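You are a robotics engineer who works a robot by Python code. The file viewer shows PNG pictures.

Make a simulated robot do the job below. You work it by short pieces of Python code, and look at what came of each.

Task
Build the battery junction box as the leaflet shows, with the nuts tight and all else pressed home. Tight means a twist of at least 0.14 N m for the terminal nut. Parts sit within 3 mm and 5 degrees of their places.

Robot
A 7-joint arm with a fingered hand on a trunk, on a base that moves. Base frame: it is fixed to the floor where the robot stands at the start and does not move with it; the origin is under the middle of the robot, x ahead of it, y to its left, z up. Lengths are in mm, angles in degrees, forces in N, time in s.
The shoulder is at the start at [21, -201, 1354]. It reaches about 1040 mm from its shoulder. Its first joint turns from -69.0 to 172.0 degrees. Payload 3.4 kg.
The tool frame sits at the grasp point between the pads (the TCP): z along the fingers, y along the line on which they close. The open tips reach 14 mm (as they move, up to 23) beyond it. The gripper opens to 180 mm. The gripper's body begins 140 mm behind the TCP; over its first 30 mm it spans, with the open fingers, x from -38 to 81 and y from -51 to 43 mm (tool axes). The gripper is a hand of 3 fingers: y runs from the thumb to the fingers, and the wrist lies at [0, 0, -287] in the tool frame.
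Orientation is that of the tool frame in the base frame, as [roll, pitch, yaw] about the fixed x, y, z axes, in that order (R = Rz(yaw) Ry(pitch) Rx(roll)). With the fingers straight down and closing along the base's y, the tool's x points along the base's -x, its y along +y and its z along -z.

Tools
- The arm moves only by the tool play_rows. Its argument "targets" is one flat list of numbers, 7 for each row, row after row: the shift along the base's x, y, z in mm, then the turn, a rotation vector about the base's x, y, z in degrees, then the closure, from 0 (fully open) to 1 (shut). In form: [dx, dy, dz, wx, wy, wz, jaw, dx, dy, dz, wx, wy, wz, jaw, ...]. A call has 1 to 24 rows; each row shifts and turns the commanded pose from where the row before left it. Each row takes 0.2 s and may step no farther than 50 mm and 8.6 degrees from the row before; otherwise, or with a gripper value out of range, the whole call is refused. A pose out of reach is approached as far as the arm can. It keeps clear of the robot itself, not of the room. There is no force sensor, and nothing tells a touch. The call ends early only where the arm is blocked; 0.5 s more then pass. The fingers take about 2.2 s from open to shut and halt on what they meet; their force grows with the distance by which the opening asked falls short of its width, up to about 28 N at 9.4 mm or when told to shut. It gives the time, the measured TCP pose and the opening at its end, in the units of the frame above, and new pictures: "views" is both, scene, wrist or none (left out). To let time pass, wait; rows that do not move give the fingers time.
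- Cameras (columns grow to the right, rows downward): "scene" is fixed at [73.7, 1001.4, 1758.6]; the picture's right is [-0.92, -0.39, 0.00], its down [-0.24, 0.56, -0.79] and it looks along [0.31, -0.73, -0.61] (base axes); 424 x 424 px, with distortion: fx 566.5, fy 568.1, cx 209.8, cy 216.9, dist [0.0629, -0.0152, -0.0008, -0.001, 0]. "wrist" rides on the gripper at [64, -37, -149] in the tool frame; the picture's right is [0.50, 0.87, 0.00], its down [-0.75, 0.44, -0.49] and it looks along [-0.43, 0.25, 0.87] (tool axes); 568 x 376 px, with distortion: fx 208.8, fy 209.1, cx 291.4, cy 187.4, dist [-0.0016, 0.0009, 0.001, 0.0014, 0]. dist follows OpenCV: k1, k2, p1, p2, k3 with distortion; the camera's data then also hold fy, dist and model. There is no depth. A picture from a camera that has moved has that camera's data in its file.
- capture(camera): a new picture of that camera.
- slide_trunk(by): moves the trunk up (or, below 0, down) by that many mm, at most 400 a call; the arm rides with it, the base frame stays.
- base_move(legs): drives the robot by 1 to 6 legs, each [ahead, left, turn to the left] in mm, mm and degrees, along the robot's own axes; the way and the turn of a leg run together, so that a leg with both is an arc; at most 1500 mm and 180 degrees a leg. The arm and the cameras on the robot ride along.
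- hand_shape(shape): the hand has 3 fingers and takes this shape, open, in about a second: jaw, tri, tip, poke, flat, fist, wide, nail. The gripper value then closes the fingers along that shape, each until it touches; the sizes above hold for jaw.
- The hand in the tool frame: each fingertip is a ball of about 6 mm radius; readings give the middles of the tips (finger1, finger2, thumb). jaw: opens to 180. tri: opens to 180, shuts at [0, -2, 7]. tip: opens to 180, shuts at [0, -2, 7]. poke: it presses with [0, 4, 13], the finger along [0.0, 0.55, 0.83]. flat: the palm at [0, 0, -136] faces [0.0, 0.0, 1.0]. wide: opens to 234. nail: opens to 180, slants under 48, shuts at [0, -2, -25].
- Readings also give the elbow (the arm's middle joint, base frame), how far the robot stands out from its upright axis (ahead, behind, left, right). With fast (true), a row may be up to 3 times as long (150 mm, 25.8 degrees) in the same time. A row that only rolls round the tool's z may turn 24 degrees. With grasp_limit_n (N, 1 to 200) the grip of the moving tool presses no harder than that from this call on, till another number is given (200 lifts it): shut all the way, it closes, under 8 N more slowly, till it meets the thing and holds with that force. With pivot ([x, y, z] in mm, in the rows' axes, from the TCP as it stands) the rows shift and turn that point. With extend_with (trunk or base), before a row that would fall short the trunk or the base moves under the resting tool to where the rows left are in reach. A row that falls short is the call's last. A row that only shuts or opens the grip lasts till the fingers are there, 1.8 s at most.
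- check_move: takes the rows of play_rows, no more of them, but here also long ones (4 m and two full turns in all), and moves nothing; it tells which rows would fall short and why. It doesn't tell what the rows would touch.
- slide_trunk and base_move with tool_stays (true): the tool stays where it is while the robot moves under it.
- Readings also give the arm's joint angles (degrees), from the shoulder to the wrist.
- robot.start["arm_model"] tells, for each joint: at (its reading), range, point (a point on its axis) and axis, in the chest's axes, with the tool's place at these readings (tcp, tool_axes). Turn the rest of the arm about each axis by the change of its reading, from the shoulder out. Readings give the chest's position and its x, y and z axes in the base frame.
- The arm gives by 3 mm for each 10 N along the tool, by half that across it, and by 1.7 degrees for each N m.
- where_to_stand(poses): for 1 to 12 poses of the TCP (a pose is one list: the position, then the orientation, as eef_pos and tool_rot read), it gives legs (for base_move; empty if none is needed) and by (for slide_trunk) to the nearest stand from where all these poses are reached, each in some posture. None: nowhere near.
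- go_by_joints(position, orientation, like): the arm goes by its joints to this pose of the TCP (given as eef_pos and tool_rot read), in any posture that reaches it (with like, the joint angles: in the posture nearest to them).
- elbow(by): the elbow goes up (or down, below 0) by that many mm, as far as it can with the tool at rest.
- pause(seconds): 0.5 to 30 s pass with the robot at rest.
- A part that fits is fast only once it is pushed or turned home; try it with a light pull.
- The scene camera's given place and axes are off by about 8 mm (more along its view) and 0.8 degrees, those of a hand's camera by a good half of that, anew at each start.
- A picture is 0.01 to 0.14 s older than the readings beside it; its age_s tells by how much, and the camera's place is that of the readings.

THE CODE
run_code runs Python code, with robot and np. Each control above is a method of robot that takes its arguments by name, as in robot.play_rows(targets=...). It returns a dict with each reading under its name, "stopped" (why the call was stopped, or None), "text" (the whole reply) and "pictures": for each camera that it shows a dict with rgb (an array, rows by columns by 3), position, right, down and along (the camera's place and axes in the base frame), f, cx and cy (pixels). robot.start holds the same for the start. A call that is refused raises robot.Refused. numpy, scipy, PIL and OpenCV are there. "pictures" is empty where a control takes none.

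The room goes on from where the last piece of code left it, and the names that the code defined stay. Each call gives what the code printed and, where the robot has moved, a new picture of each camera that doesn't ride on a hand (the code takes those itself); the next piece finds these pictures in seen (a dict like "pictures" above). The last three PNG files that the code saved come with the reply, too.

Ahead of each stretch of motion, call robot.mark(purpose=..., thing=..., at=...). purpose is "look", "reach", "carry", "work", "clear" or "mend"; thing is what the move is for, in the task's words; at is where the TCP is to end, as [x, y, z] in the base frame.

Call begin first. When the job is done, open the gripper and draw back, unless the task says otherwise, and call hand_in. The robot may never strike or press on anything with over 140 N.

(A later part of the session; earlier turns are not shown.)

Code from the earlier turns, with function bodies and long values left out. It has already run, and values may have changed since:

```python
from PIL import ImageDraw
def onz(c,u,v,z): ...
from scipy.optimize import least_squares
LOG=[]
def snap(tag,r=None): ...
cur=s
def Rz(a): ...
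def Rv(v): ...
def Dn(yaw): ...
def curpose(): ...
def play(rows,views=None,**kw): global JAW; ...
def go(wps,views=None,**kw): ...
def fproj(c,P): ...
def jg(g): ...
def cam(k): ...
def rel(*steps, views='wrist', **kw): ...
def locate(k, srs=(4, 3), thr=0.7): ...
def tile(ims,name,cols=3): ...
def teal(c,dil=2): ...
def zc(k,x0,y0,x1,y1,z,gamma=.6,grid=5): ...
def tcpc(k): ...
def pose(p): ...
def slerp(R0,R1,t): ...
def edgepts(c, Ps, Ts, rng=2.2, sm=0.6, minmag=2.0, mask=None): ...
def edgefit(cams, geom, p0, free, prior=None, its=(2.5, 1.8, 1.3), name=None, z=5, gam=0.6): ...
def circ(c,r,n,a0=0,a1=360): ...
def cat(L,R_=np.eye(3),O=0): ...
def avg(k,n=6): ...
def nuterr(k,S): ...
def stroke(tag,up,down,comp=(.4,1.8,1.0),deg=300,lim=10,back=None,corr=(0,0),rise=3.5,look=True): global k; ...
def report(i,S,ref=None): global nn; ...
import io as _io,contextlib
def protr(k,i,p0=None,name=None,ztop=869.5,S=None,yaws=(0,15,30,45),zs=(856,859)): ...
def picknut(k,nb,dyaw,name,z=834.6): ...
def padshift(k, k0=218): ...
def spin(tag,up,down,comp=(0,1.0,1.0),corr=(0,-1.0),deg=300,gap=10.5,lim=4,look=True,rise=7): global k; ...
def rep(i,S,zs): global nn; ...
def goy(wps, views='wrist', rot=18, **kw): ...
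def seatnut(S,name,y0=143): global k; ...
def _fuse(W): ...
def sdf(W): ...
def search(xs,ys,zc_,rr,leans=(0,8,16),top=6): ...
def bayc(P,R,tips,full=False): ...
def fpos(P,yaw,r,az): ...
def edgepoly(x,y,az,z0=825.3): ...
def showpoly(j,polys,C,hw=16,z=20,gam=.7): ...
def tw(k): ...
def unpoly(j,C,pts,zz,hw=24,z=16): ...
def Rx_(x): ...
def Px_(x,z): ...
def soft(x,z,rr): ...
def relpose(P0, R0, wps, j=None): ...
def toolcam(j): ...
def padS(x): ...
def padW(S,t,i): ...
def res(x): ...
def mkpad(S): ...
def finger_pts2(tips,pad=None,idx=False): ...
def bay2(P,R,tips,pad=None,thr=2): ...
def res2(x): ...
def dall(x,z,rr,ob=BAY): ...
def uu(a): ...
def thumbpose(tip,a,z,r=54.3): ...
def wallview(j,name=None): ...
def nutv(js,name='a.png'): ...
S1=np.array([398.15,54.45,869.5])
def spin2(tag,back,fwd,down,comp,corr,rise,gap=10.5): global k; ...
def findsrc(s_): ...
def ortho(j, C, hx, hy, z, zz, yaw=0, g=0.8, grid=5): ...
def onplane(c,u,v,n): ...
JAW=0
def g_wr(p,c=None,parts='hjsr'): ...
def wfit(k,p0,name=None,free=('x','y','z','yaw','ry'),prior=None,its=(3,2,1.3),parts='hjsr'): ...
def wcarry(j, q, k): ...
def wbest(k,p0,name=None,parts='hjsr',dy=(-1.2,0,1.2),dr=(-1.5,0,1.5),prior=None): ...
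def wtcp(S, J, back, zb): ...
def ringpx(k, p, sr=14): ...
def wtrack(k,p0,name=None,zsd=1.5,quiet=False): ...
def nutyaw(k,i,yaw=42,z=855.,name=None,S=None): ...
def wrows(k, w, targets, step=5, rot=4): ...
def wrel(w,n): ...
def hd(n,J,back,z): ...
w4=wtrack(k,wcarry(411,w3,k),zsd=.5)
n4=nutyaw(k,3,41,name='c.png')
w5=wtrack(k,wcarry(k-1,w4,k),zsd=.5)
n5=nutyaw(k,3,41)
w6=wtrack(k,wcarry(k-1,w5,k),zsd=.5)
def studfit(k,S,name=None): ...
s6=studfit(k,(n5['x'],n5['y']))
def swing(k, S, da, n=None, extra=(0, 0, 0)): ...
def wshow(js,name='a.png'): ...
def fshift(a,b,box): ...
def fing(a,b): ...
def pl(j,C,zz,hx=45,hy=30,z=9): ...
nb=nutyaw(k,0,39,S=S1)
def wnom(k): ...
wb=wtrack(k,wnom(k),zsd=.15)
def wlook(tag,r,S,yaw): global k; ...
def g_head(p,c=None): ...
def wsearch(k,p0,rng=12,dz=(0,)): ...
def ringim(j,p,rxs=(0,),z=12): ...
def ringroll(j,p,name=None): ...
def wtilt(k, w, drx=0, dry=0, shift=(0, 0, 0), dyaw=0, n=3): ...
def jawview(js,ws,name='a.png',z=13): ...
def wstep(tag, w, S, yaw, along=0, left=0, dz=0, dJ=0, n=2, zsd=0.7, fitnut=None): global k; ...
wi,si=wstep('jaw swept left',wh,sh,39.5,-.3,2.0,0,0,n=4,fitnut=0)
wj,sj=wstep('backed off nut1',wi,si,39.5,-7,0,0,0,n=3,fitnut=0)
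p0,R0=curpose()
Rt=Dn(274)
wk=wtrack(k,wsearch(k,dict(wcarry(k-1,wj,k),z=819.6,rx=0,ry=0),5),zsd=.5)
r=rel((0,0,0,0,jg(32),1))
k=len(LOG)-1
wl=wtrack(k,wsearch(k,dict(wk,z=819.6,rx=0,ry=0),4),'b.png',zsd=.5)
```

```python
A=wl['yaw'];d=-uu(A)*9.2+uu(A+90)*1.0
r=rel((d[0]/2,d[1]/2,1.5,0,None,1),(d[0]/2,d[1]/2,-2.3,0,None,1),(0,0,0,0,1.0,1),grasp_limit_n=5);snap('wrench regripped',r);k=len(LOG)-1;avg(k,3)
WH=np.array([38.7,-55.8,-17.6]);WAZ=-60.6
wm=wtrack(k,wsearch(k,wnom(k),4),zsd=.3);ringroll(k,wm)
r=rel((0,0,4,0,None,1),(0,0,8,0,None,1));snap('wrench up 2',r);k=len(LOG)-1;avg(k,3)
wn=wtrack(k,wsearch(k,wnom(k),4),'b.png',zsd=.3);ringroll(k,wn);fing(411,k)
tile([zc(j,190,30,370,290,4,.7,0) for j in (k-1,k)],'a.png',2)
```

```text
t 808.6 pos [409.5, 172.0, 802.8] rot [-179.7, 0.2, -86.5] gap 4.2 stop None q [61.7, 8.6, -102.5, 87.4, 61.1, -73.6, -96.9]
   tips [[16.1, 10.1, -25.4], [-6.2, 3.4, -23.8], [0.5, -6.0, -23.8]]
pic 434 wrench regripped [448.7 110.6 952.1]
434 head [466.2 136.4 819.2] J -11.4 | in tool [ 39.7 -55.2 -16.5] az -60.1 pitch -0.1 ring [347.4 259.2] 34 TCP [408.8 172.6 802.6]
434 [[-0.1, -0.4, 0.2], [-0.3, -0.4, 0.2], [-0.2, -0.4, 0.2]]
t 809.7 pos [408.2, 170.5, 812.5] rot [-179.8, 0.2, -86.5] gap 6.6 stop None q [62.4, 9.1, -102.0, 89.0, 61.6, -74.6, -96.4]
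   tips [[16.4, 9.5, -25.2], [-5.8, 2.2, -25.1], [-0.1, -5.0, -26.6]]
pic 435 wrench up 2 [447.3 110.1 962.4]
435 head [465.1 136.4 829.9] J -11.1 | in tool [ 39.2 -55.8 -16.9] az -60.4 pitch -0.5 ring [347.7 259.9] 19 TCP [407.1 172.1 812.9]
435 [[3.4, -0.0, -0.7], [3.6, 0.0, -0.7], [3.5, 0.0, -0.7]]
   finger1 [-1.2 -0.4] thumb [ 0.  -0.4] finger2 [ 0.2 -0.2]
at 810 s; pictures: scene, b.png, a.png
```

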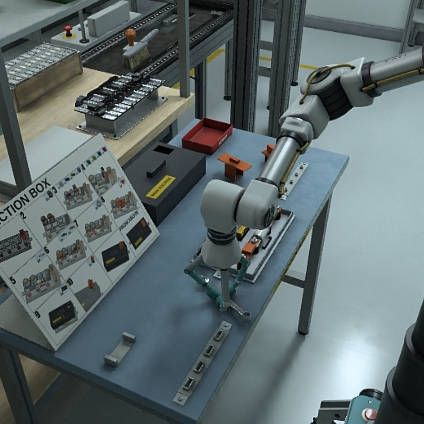

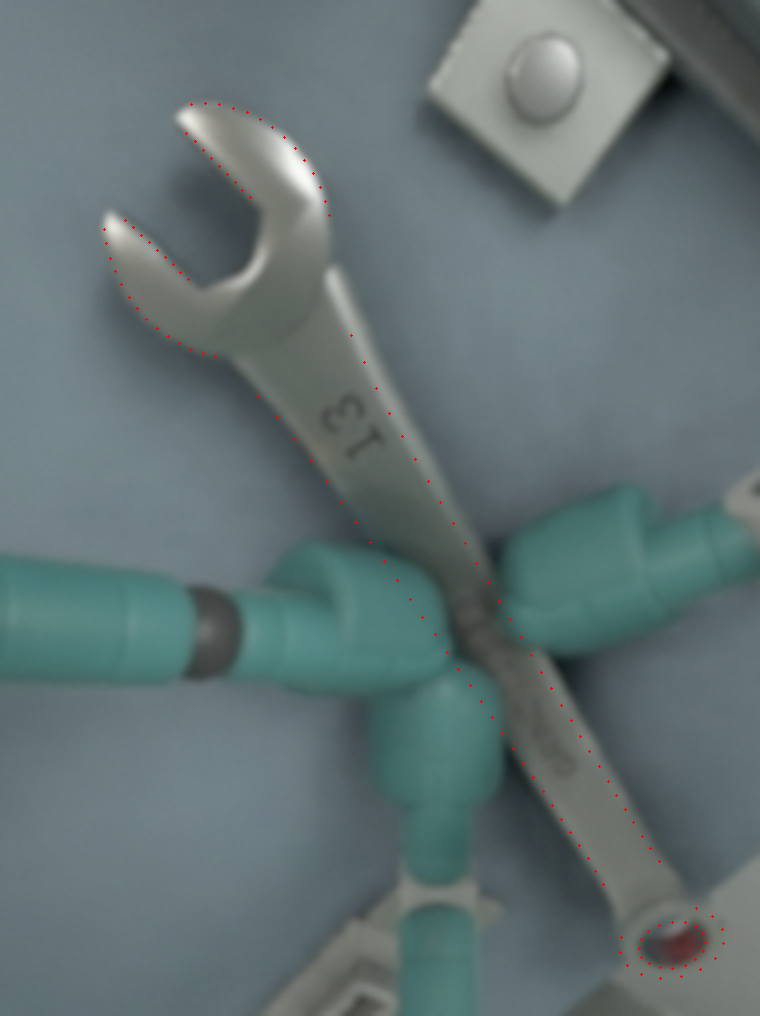

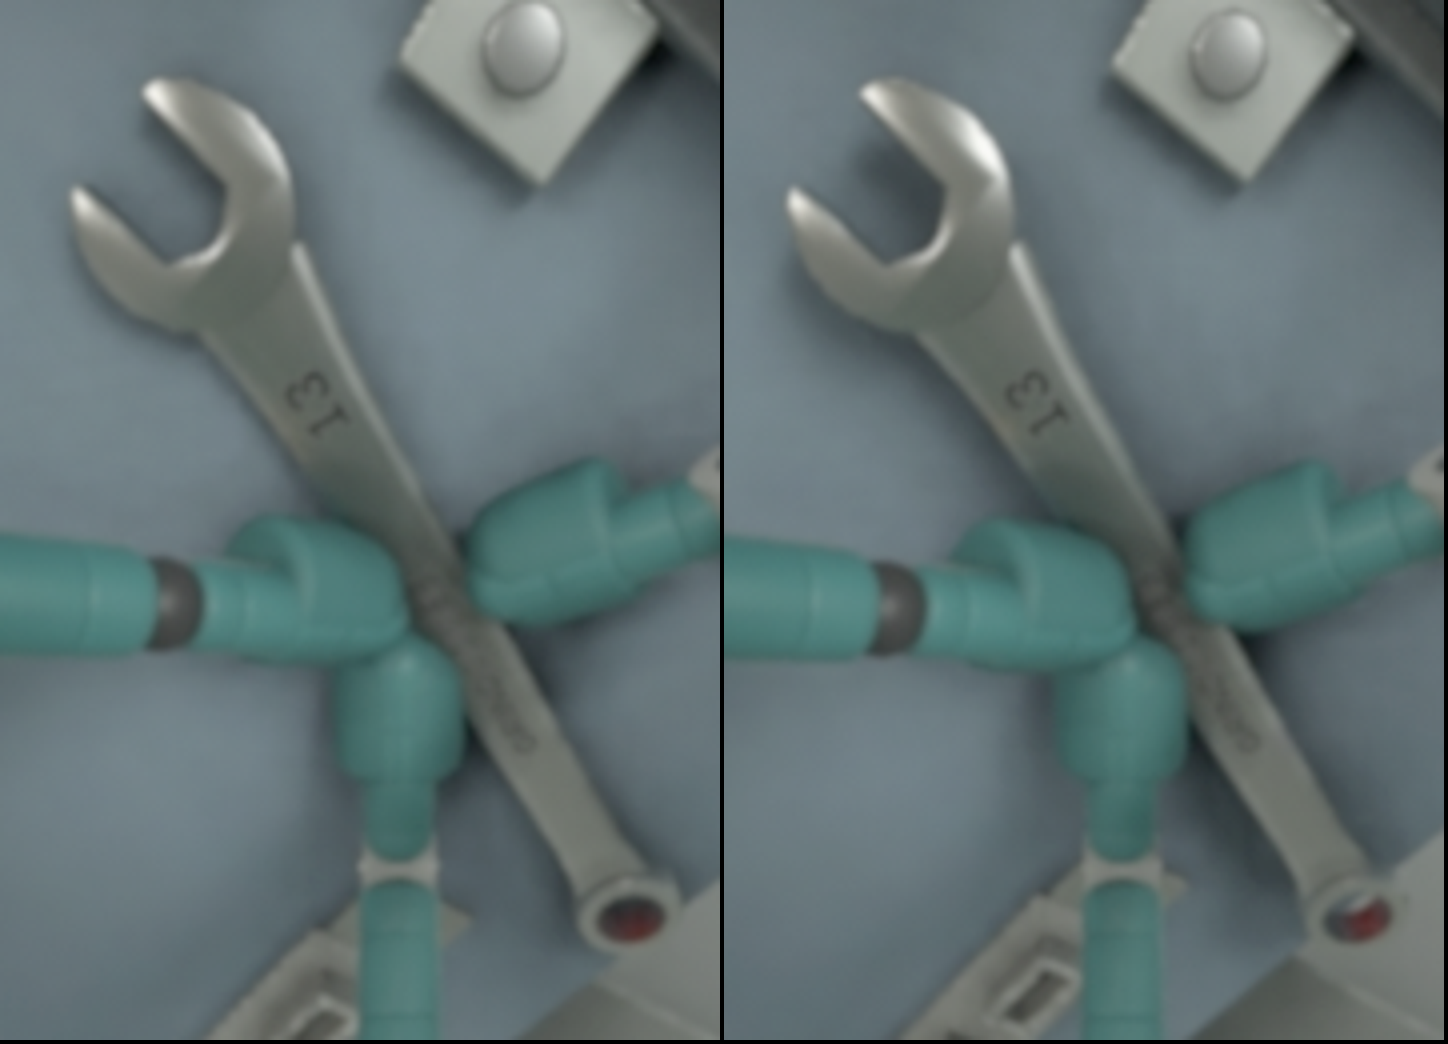

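```python
WH=np.array([39.2,-55.8,-17.1]);WAZ=-60.4;KG=k
P,R=wtcp(S1,-20.4,5,872.5);robot.mark(purpose='carry',thing='wrench',at=P.tolist());p0,R0=curpose()
r=go([(p0+[-4,-3,10],None,None,12),(p0+(P-p0)*[.45,.4,.8],slerp(R0,R,.5),None,20),(p0+(P-p0)*[.8,.75,1.03],slerp(R0,R,.85),None,20),(P,R,None,12)],'wrist');snap('over nut1',r);k=len(LOG)-1;avg(k,4);locate(k)
wo=wtrack(k,wsearch(k,wnom(k),3),zsd=.1);no=nutyaw(k,0,39.5,S=S1);so=studfit(k,S1);wrel(wo,dict(so,yaw=39.5));ringroll(k,wo);fing(KG,k)
zc(k,185,35,275,125,9,.7,0).save('a.png')
```

```text
t 811.9 pos [341.9, 102.2, 857.8] rot [179.6, -0.5, -95.7] gap 6.6 stop None q [62.6, 22.3, -101.0, 111.8, 58.3, -81.5, -79.5]
   tips [[16.4, 9.5, -25.2], [-5.8, 2.2, -25.1], [-0.1, -5.0, -26.6]]
pic 436 over nut1 [ 373.4   34.5 1006.7]
locate 436 [0.09, 0.49, -0.47, -0.13, -0.03, 0.02] tabL:0.1 slot1:0.1 strip2:0.2
436 head [394.   56.5 874.5] J -20.1 | in tool [ 39.1 -56.4 -17. ] az -60.6 pitch -0.5 ring [348.4 260.2] 12 TCP [341.7 101.  857.7]
436 x=398.53(0.12) y=54.66(0.13) yaw=40.23(3.78) af=11.68(0.20) med 0.09
   stud x=397.69(0.16) y=53.81(0.18) med 0.03
   nut in jaw: along 4.4 left -1.3, jaw-nut yaw 0.4, head z 874.5
436 [[1.2, 0.5, -1.3], [1.1, 0.5, -1.3], [1.3, 0.5, -1.2]]
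   finger1 [-0.2 -0.1] thumb [ 0.1 -0.1] finger2 [-0.5 -0.2]
at 812 s; pictures: scene, a.png
```

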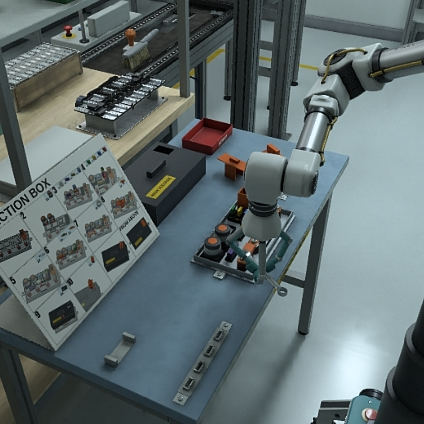

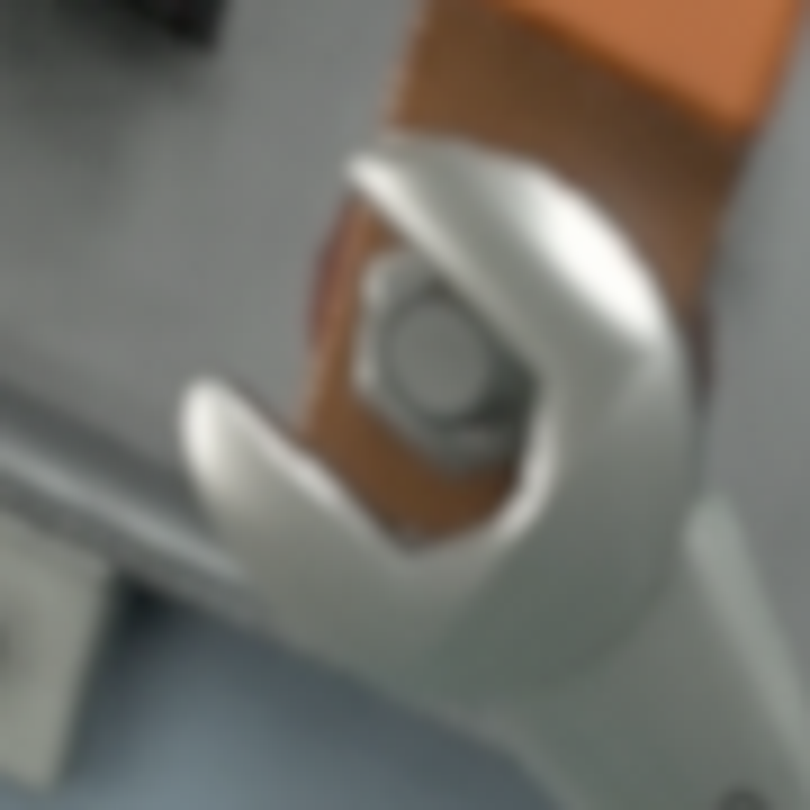

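```python
def wstep2(tag,w,S,yaw,along=0,left=0,dz=0,dJ=0,n=2,zsd=.15,rows=None):
    global k
    J=w['yaw']+15;r=play(rows or wtilt(k,w,0,0,np.r_[uu(J)*along+uu(J+90)*left,dz],dJ,n),'wrist');snap(tag,r);k=len(LOG)-1;avg(k,4);locate(k)
    w2=wtrack(k,wsearch(k,wnom(k),3.6),zsd=zsd);s=studfit(k,(S['x'],S['y']));wrel(w2,dict(s,yaw=yaw));fing(KG,k);return w2,s
robot.mark(purpose='work',thing='terminal nut',at=(tcpc(k)[0]+[-1,-1,-17]).tolist())
wp,sp=wstep2('just above nut1',wo,so,39.5,-.6,-1.3,-11.2,0,3);wshow((k-1,k))
```

```text
t 812.9 pos [341.6, 100.1, 845.0] rot [179.6, -0.6, -95.7] gap 6.5 stop None q [61.7, 22.2, -101.6, 110.6, 57.3, -80.6, -79.9]
   tips [[16.4, 9.5, -25.2], [-5.8, 2.2, -25.1], [-0.1, -5.0, -26.6]]
pic 437 just above nut1 [372.1  34.2 995.3]
locate 437 [-0.3, -0.31, -1.61, -0.06, 0.06, -0.04] tabL:1.2 slot1:0.1 strip2:0.5 stud1:1.8
437 head [394.2  55.1 863.6] J -19.6 | in tool [ 38.8 -57.  -17. ] az -61.1 pitch 0.1 ring [348.6 258.1] 15 TCP [341.1  99.2 846.7]
   stud x=398.09(0.08) y=53.54(0.11) med 0.10
   nut in jaw: along 4.2 left -0.2, jaw-nut yaw 0.9, head z 863.6
   finger1 [-0.2 -0.1] thumb [0.1 0. ] finger2 [-0.5 -0.2]
at 813 s; pictures: scene, a.png
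```

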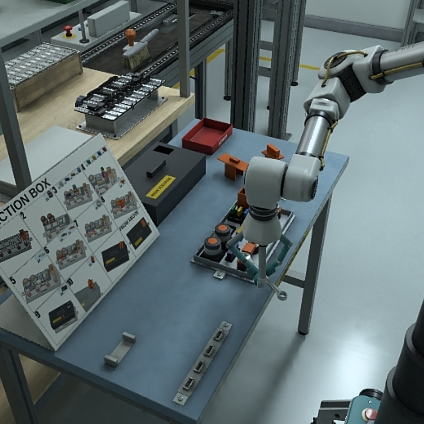

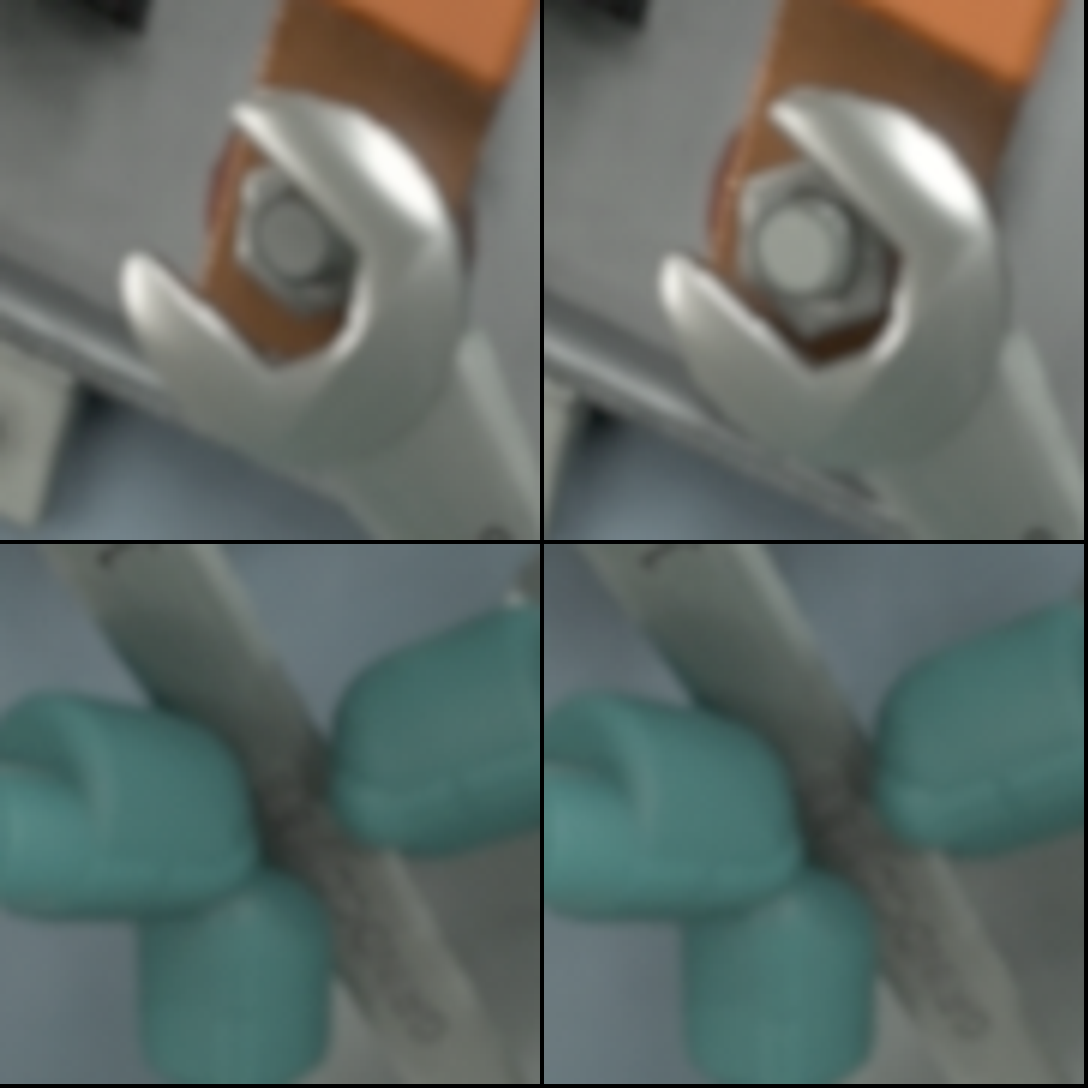

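```python
wq,sq=wstep2('lowering on nut1',wp,sp,39.5,-.3,-.6,-3.0,-.5,4);wshow((k-1,k));tile([ringim(j,w) for j,w in ((k-2,wo),(k-1,wp),(k,wq))],'b.png',3)
```

```text
t 814.0 pos [340.9, 99.9, 842.3] rot [-179.9, -0.3, -96.2] gap 6.4 stop None q [61.3, 22.4, -101.8, 110.8, 56.3, -80.2, -79.1]
   tips [[16.4, 9.5, -25.2], [-5.8, 2.2, -25.1], [-0.1, -5.0, -26.6]]
pic 438 lowering on nut1 [370.3  33.9 991.5]
locate 438 [0.41, -0.18, -1.52, -0.1, -0.03, 0.05] tabL:0.3 slot1:0.1 strip2:0.3
438 head [392.9  55.2 860.2] J -19.6 | in tool [ 38.7 -56.7 -17.1] az -61.6 pitch 1.0 ring [349.1 255.5] 14 TCP [340.7  99.8 842.9]
   stud x=397.70(0.12) y=54.20(0.09) med 0.13
   nut in jaw: along 4.9 left 0.6, jaw-nut yaw 0.9, head z 860.2
   finger1 [-0.4 -0.2] thumb [0.2 0.3] finger2 [-0.5 -0.3]
at 814 s; pictures: scene, a.png, b.png
```

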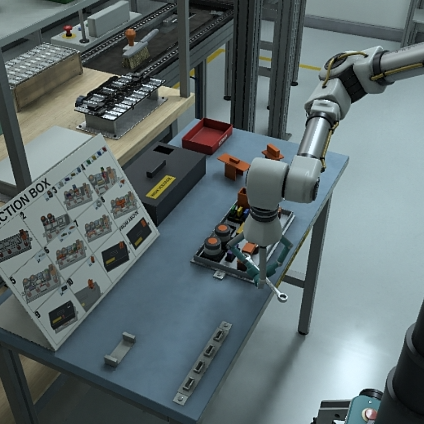

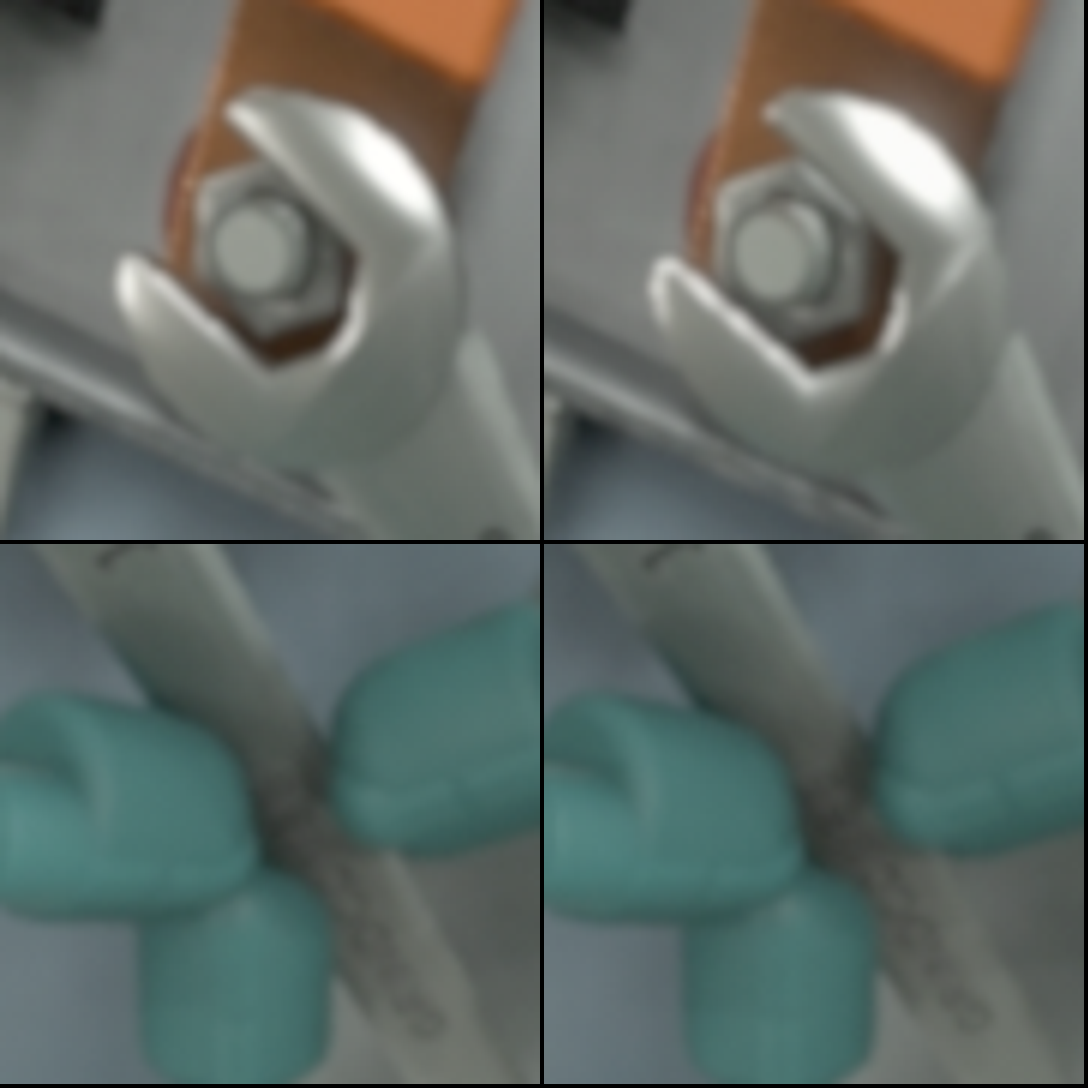

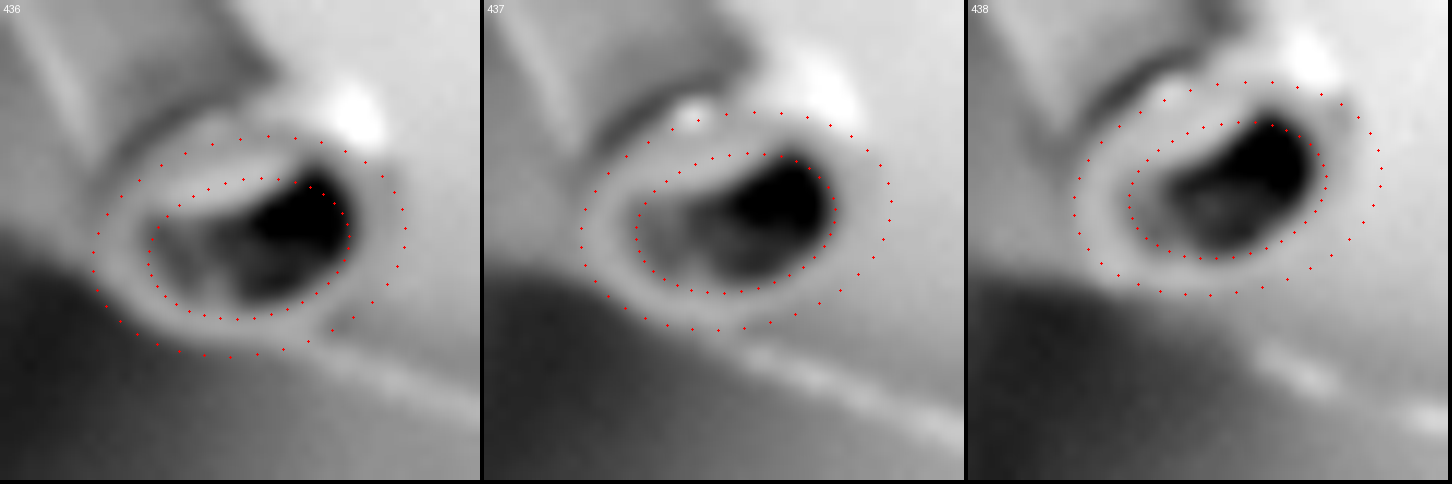

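```python
wr_,sr=wstep2('sweep left on nut1',wq,sq,39.5,0,2.8,0,0,6);wshow((k-1,k));tile([ringim(j,w) for j,w in ((k-3,wo),(k-1,wq),(k,wr_))],'b.png',3);ringroll(k-1,wq);ringroll(k,wr_)
```

```text
t 815.4 pos [341.1, 102.3, 842.1] rot [-180.0, -0.3, -96.2] gap 6.3 stop None q [61.3, 22.0, -101.7, 110.3, 56.5, -80.2, -79.2]
   tips [[16.4, 9.5, -25.2], [-5.9, 1.9, -24.6], [-0.1, -5.0, -26.6]]
pic 439 sweep left on nut1 [370.7  36.  991.9]
locate 439 [-0.16, -0.87, -1.34, 0.02, -0.03, 0.03] tabL:0.2 slot1:0.1 strip2:0.3
439 head [392.6  55.4 860.1] J -21.6 | in tool [ 40.3 -55.7 -17.2] az -59.6 pitch 0.3 ring [346.3 258.1] 15 TCP [341.7 101.4 842.7]
   stud x=397.61(0.12) y=54.17(0.12) med 0.13
   nut in jaw: along 5.1 left 0.7, jaw-nut yaw -1.1, head z 860.1
   finger1 [-0.2 -0.1] thumb [0.2 0.2] finger2 [-0.7 -0.4]
438 [[7.0, 1.0, -0.2], [7.0, 1.0, -0.2], [6.8, 1.0, -0.2]]
439 [[6.3, 0.8, -0.8], [6.3, 0.8, -0.8], [6.3, 0.8, -0.8]]
at 815 s; pictures: scene, a.png, b.png
```

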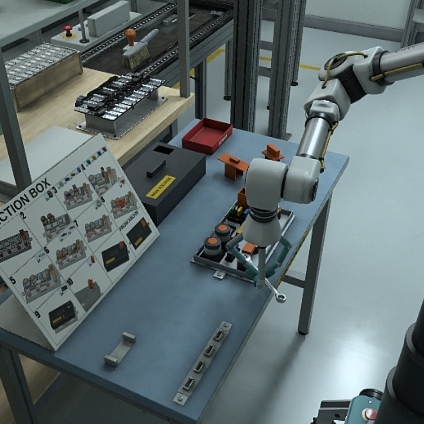

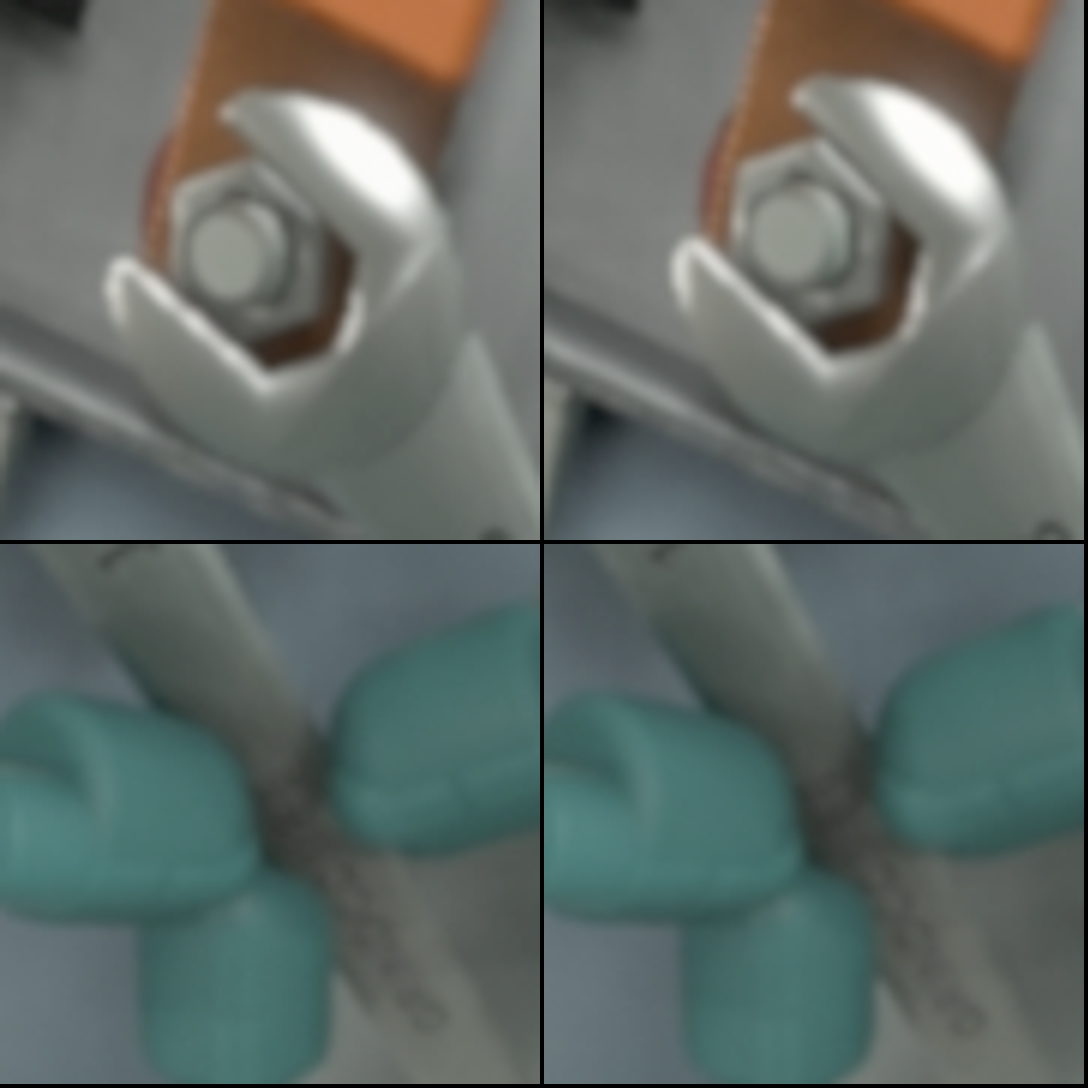

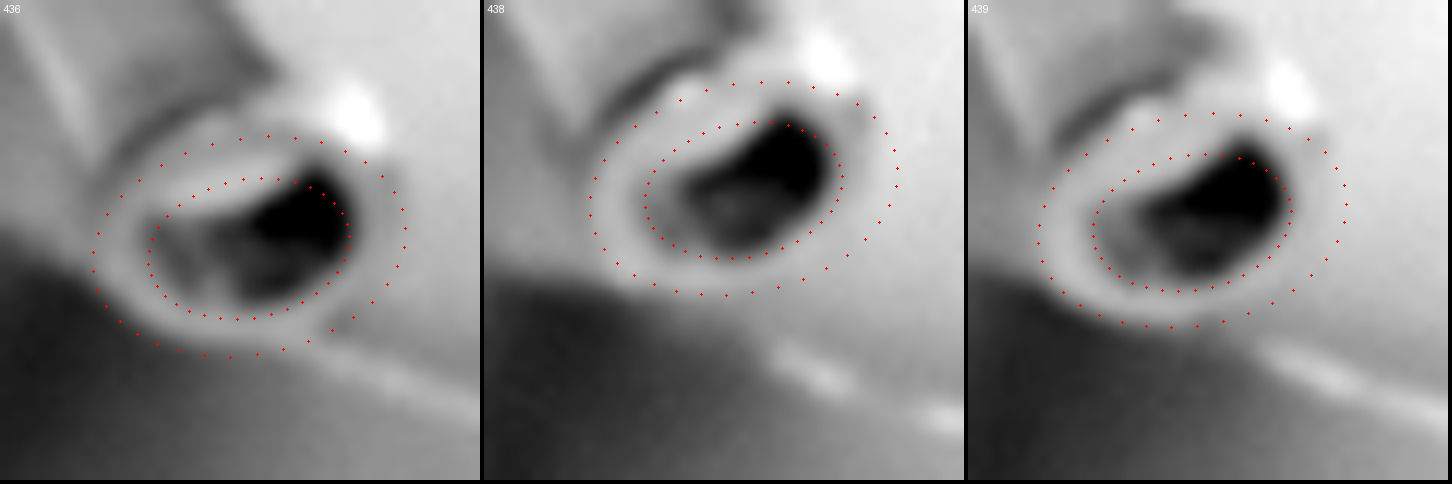

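```python
def ringfit(j,uv0,name=None):
    # ring centre pixel and roll, from the hole's rim
    p=wnom(j);c=dict(cam(j));a=c['rgb'].astype('f4');R0,O=pose(p);C=onz(c,*uv0,(O+R0@[-p['L'],0,p['hr']])[2]);u=np.round(uv0).astype(int);sub=a[u[1]-14:u[1]+14,u[0]-16:u[0]+16]
    lo,hi=np.percentile(sub,1),np.percentile(sub,99);c['rgb']=np.clip((a-lo)/(hi-lo)*200+20,0,255).astype('u1')
    g=lambda q,i:cat([circ((0,0,0),p['ri'],22,80,320),circ((0,0,0),p['ro'],10,70,170)],Rz(p['yaw'])@Rv([q['rx'],0,0]),C+[q['x'],q['y'],0])
    with contextlib.redirect_stdout(_io.StringIO()): q=edgefit([c],g,dict(x=0,y=0,rx=3),['x','y','rx'],its=(2,1.5,1.1),name=name,z=12)
    return fproj(c,(C+[q['x'],q['y'],0])[None])[0],q['rx']
GZ=-17.0
def wfull(j,p0,quiet=False):
    c=cam(j);rp,rx=ringfit(j,ringpx(j,p0)[0]);p=dict(p0,rx=rx-.7);free=['x','y','z','yaw','ry'];P_,Rt=tcpc(j)
    for rng in (2.5,1.8,1.3):
        m=edgepts(c,*g_wr(p,c,'h'),rng,mask=teal(c,1))
        def f(x):
            q=dict(p,**dict(zip(free,x)));R_,O=pose(q)
            return np.r_[((fproj(c,g_wr(q,c,'h')[0])-m[0])*m[1]).sum(1)*np.minimum(m[2]/15,1)/.3,np.tile((fproj(c,(O+R_@[-q['L'],0,q['hr']])[None])[0]-rp)/1.5,40),np.tile(((Rt.T@(O+R_@[-68,0,3]-P_))[2]-(GZ-3))/.8,100)]
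        r=least_squares(f,[p[n] for n in free],loss='soft_l1');p.update(zip(free,r.x))
    Rp,O=pose(p);ax=Rt.T@Rp[:,0]
    if not quiet: print(j,'head',O.round(1),'J %.1f roll %.1f'%(p['yaw']+15,p['rx']),'| in tool',(Rt.T@(O-P_)).round(1),'az %.1f'%np.degrees(np.arctan2(ax[1],ax[0])),'pitch %.1f'%-np.degrees(np.arcsin(ax[2])),'ring',rp.round(1),'TCP',P_.round(1))
    return p
WF={}
for j,w,s in ((434,wm,None),(435,wn,None),(436,wo,so),(437,wp,sp),(438,wq,sq),(439,wr_,sr),(412,w4,n4),(413,w5,n5),(414,w6,s6),(423,wb,nb)):
    WF[j]=wfull(j,w)
    if s: wrel(WF[j],dict(s,yaw=39.5 if j>420 else 40.6))
def jawover(j,w,S,yaw,z=22):
    J=w['yaw']+15;C=np.array([S['x'],S['y']]);I=ortho(j,C,13,13,z,861.8,yaw=J-90,g=.7,grid=0);d=ImageDraw.Draw(I);c=cam(j);R_,O=pose(w);Rj=Rz(15)
    def px(P):
        u=fproj(c,np.array(P));Q=np.array([onz(c,*a,861.8)[:2] for a in u])-C;return [((q@uu(J-90)+13)*z,(13-q@uu(J))*z) for q in Q]
    for h,col in ((0,'cyan'),(6,'red')):
        for a in px([O+R_@Rj@[t,s_*6.75,h] for t in np.arange(-2,12.1,1) for s_ in (1,-1)]): d.ellipse([a[0]-1,a[1]-1,a[0]+1,a[1]+1],fill=col)
    for a in px([np.r_[C+7.5*uu(yaw+60*i),861.8] for i in range(6)]): d.ellipse([a[0]-2,a[1]-2,a[0]+2,a[1]+2],fill='yellow')
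    return I
tile([jawover(j,WF[j],s,y) for j,s,y in ((414,s6,40.6),(437,sp,39.5),(438,sq,39.5),(439,sr,39.5))],'a.png',2)
```

```text
434 head [466.2 136.3 819.2] J -11.3 roll -0.6 | in tool [ 39.7 -55.2 -16.5] az -60.2 pitch -0.4 ring [347.6 259.5] TCP [408.8 172.6 802.6]
435 head [465.5 136.9 828.7] J -10.9 roll 3.7 | in tool [ 38.7 -56.2 -15.7] az -60.7 pitch -1.1 ring [348.4 259.5] TCP [407.1 172.1 812.9]
436 head [394.3  56.6 873.8] J -19.8 roll -0.6 | in tool [ 38.9 -56.6 -16.4] az -60.9 pitch -0.6 ring [348.6 259.6] TCP [341.7 101.  857.7]
   nut in jaw: along 4.2 left -1.5, jaw-nut yaw 0.7, head z 873.8
437 head [394.3  55.3 863.8] J -19.6 roll 1.7 | in tool [ 38.6 -57.1 -17.2] az -61.0 pitch 0.2 ring [348.2 257.8] TCP [341.1  99.2 846.7]
   nut in jaw: along 4.2 left -0.4, jaw-nut yaw 0.9, head z 863.8
438 head [392.8  55.5 863. ] J -20.0 roll 4.9 | in tool [ 38.4 -56.6 -19.9] az -61.1 pitch 2.4 ring [348.  254.9] TCP [340.7  99.8 842.9]
   nut in jaw: along 5.1 left 0.5, jaw-nut yaw 0.5, head z 863.0
439 head [392.8  55.7 861. ] J -21.8 roll 4.9 | in tool [ 39.9 -55.8 -18. ] az -59.4 pitch 0.9 ring [345.7 257.3] TCP [341.7 101.4 842.7]
   nut in jaw: along 5.1 left 0.3, jaw-nut yaw -1.3, head z 861.0
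412 head [ 388.9 -188.9  856.9] J 101.5 roll 1.0 | in tool [ 38.5 -55.8 -18.3] az -60.8 pitch 1.0 ring [347.9 257.8] TCP [ 378.2 -255.8  838.4]
   nut in jaw: along 19.2 left -1.5, jaw-nut yaw 0.9, head z 856.9
413 head [ 389.3 -183.8  856.4] J 101.3 roll 1.7 | in tool [ 38.8 -55.4 -18.1] az -60.6 pitch 0.8 ring [347.7 258. ] TCP [ 378.3 -250.5  838.2]
   nut in jaw: along 13.9 left 0.0, jaw-nut yaw 0.7, head z 856.4
414 head [ 387.8 -176.1  857.6] J 101.0 roll 1.0 | in tool [ 39.1 -55.6 -18. ] az -60.3 pitch 0.8 ring [347.3 258.3] TCP [ 376.6 -243.1  839.5]
   nut in jaw: along 6.1 left 0.3, jaw-nut yaw 0.4, head z 857.6
423 head [381.3  61.4 857.8] J -20.1 roll -0.4 | in tool [ 38.9 -56.2 -17.9] az -60.9 pitch 0.8 ring [348.1 257.2] TCP [329.4 105.8 839.7]
   nut in jaw: along 18.1 left -1.5, jaw-nut yaw 0.4, head z 857.8
at 815 s; pictures: a.png
```

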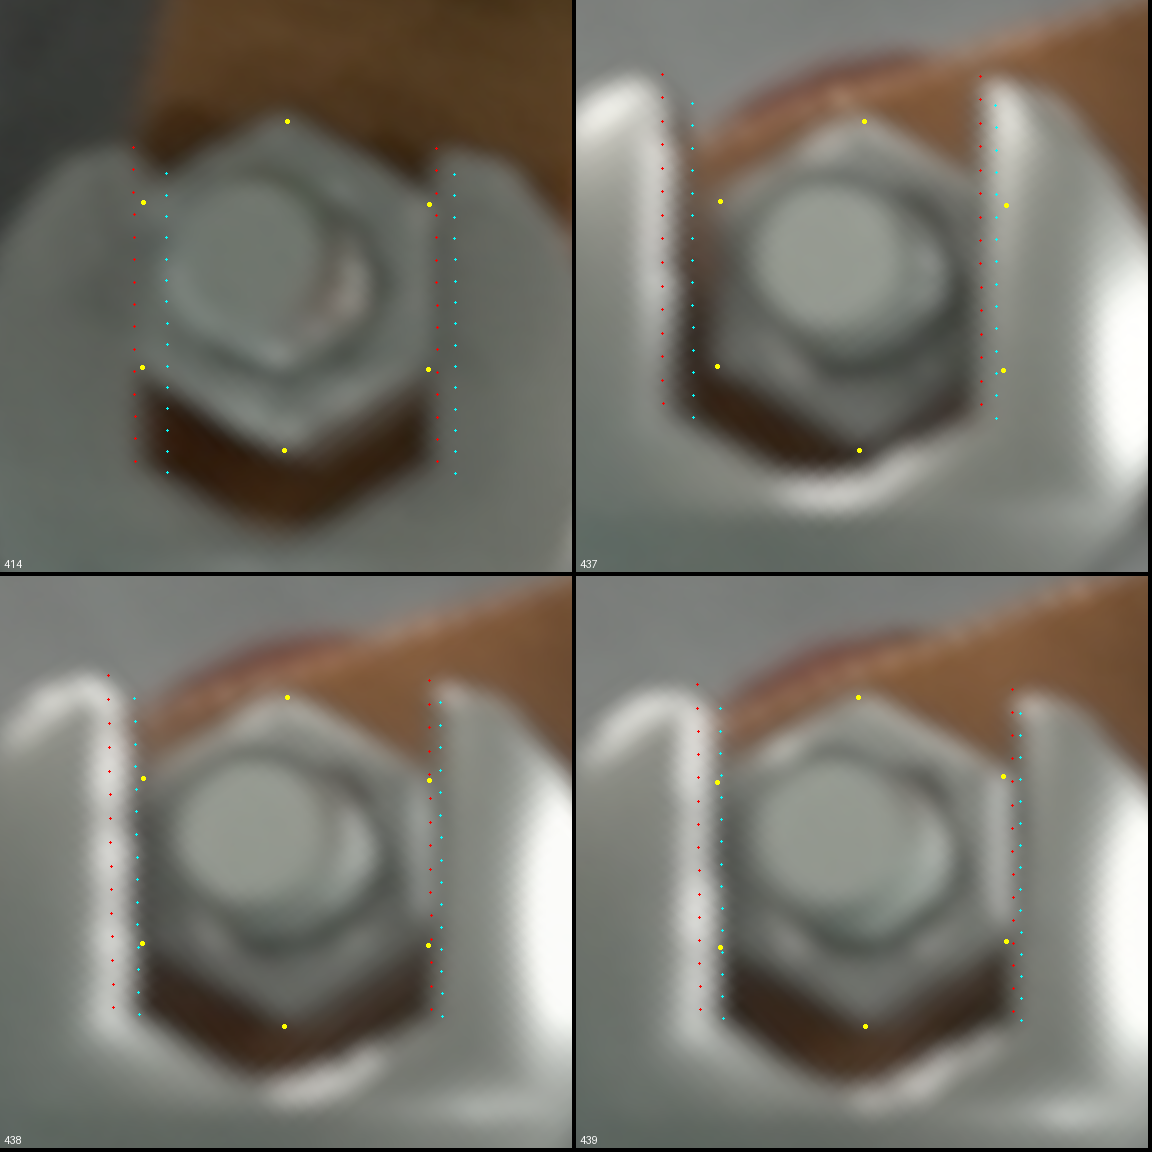

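```python
def wstep3(tag,w,S,yaw,along=0,left=0,dz=0,dJ=0,drx=0,n=3,rows=None):
    global k
    J=w['yaw']+15;k0=k;r=play(rows or wtilt(k,w,drx,0,np.r_[uu(J)*along+uu(J+90)*left,dz],dJ,n),'wrist');snap(tag,r);k=len(LOG)-1;avg(k,4);locate(k)
    w2=wfull(k,wsearch(k,wcarry(k0,w,k),3.6));WF[k]=w2;s=studfit(k,(S['x'],S['y']));wrel(w2,dict(s,yaw=yaw));fing(KG,k);return w2,s
ws,ss=wstep3('jaw down on nut1',WF[439],sr,39.5,0,-1.3,-2.2,0,-4,4)
tile([jawover(j,WF[j],s,39.5) for j,s in ((k-1,sr),(k,ss))],'b.png',2);wshow((k-1,k))
```

```text
t 816.5 pos [342.1, 101.1, 839.4] rot [177.7, -3.8, -96.2] gap 6.3 stop None q [62.0, 19.4, -101.5, 107.0, 60.8, -82.9, -80.4]
   tips [[16.4, 9.5, -25.2], [-5.3, 3.1, -24.5], [-0.1, -5.0, -26.6]]
pic 440 jaw down on nut1 [375.9  43.2 991.1]
locate 440 [-0.44, -0.87, -1.87, -0.01, -0.09, 0.08] tabL:0.2 slot1:0.0 strip2:0.3
440 head [392.6  55.8 861.2] J -21.2 roll 2.8 | in tool [ 39.8 -55.9 -20.4] az -59.9 pitch 2.9 ring [346.  254.9] TCP [340.5 100.2 840.5]
   stud x=397.55(0.09) y=54.03(0.10) med 0.12
   nut in jaw: along 5.3 left 0.2, jaw-nut yaw -0.7, head z 861.2
   finger1 [-0.1  0.1] thumb [0.2 0.2] finger2 [-0.5 -0.3]
at 817 s; pictures: scene, b.png, a.png
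```

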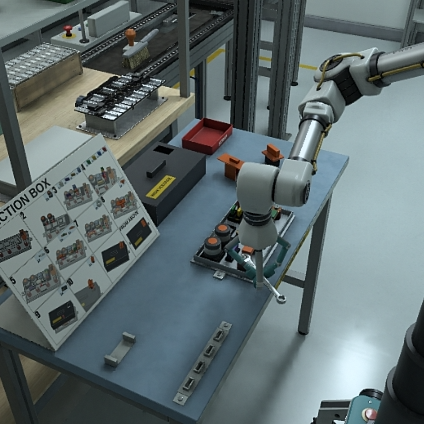

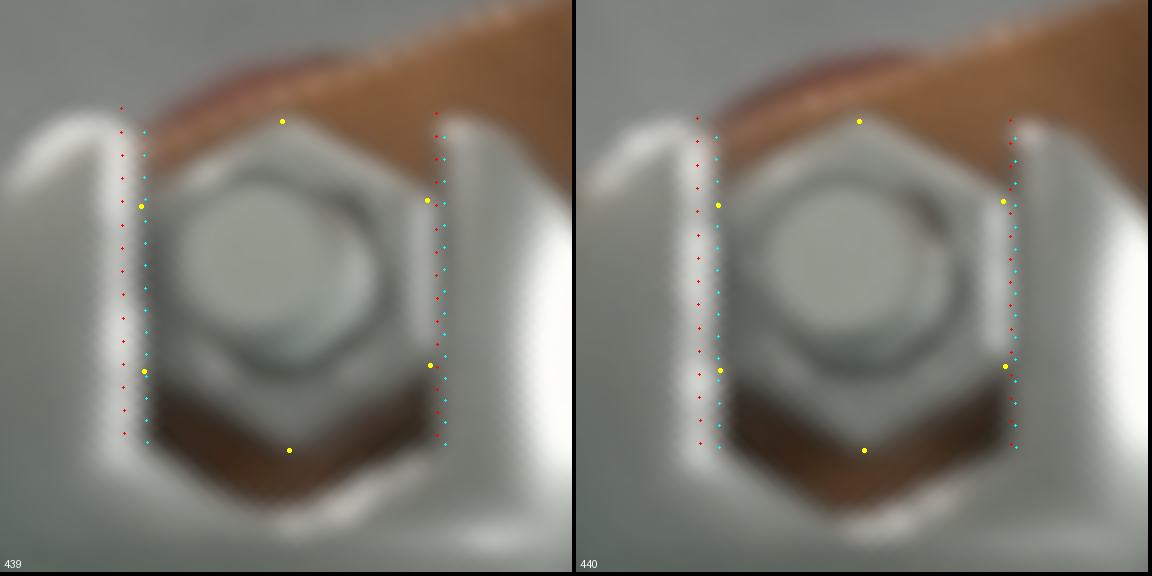

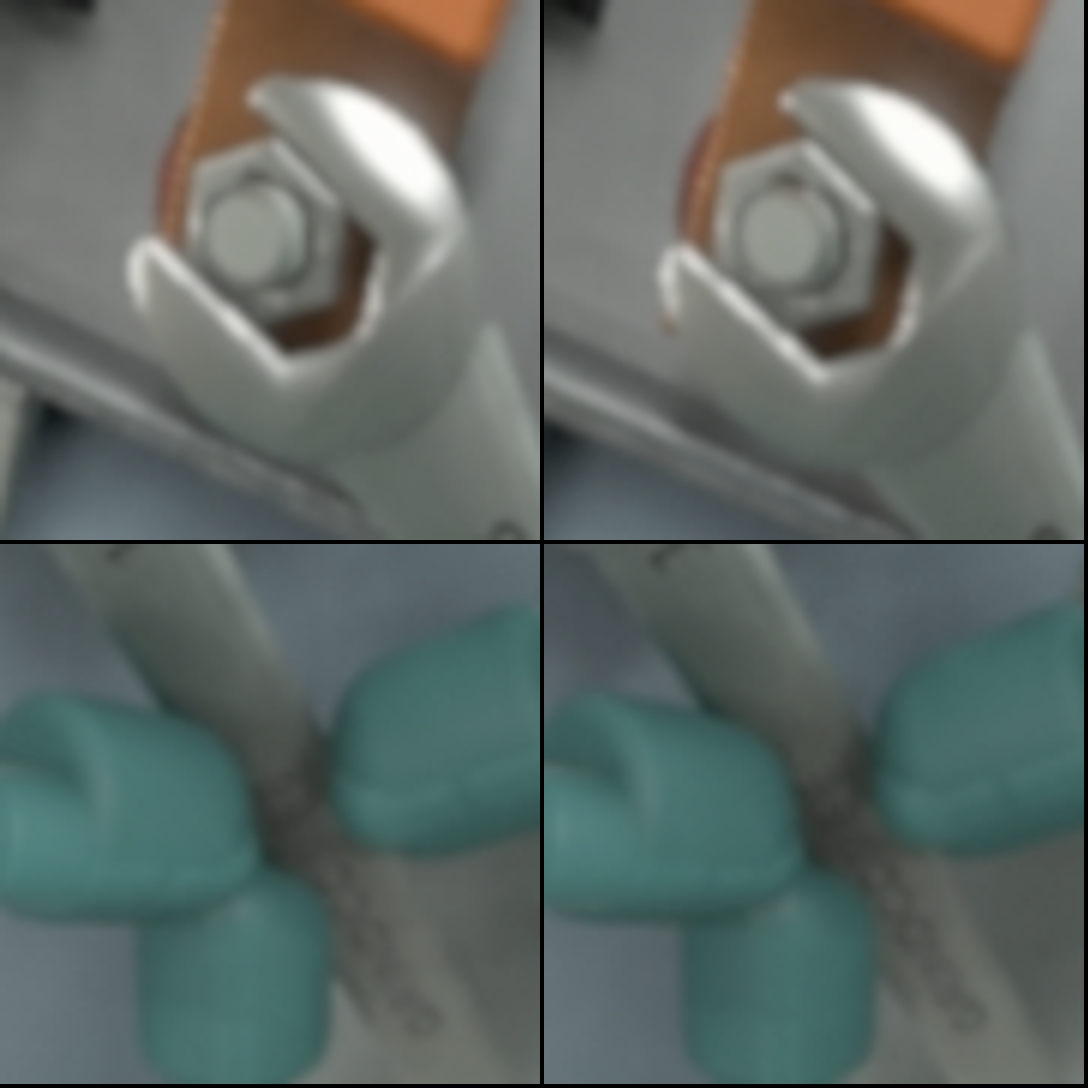

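```python
wt,st_=wstep3('push left on nut1',ws,ss,39.5,0,3.2,1.0,1.5,0,5)
tile([jawover(j,WF[j],s,39.5) for j,s in ((k-1,ss),(k,st_))],'b.png',2);wshow((k-1,k))
```

```text
t 817.8 pos [341.0, 101.0, 840.1] rot [177.4, -3.9, -94.7] gap 6.3 stop None q [62.2, 19.4, -101.6, 106.9, 61.0, -82.7, -81.9]
   tips [[16.7, 9.4, -25.5], [-6.1, 1.9, -25.0], [-0.1, -5.0, -26.6]]
pic 441 push left on nut1 [380.2  44.5 991.2]
locate 441 [1.17, -0.34, -1.18, -0.07, -0.01, 0.04] tabL:0.3 slot1:0.1 strip2:0.2
441 head [393.   55.9 860.2] J -21.7 roll 1.7 | in tool [ 41.3 -55.3 -19.5] az -57.9 pitch 2.2 ring [343.2 256.7] TCP [340.4 100.5 840.5]
   stud x=397.63(0.09) y=54.14(0.09) med 0.10
   nut in jaw: along 4.9 left 0.0, jaw-nut yaw -1.2, head z 860.2
   finger1 [0.2 0.4] thumb [0.2 0.2] finger2 [-0.7 -0.4]
at 818 s; pictures: scene, b.png, a.png
```

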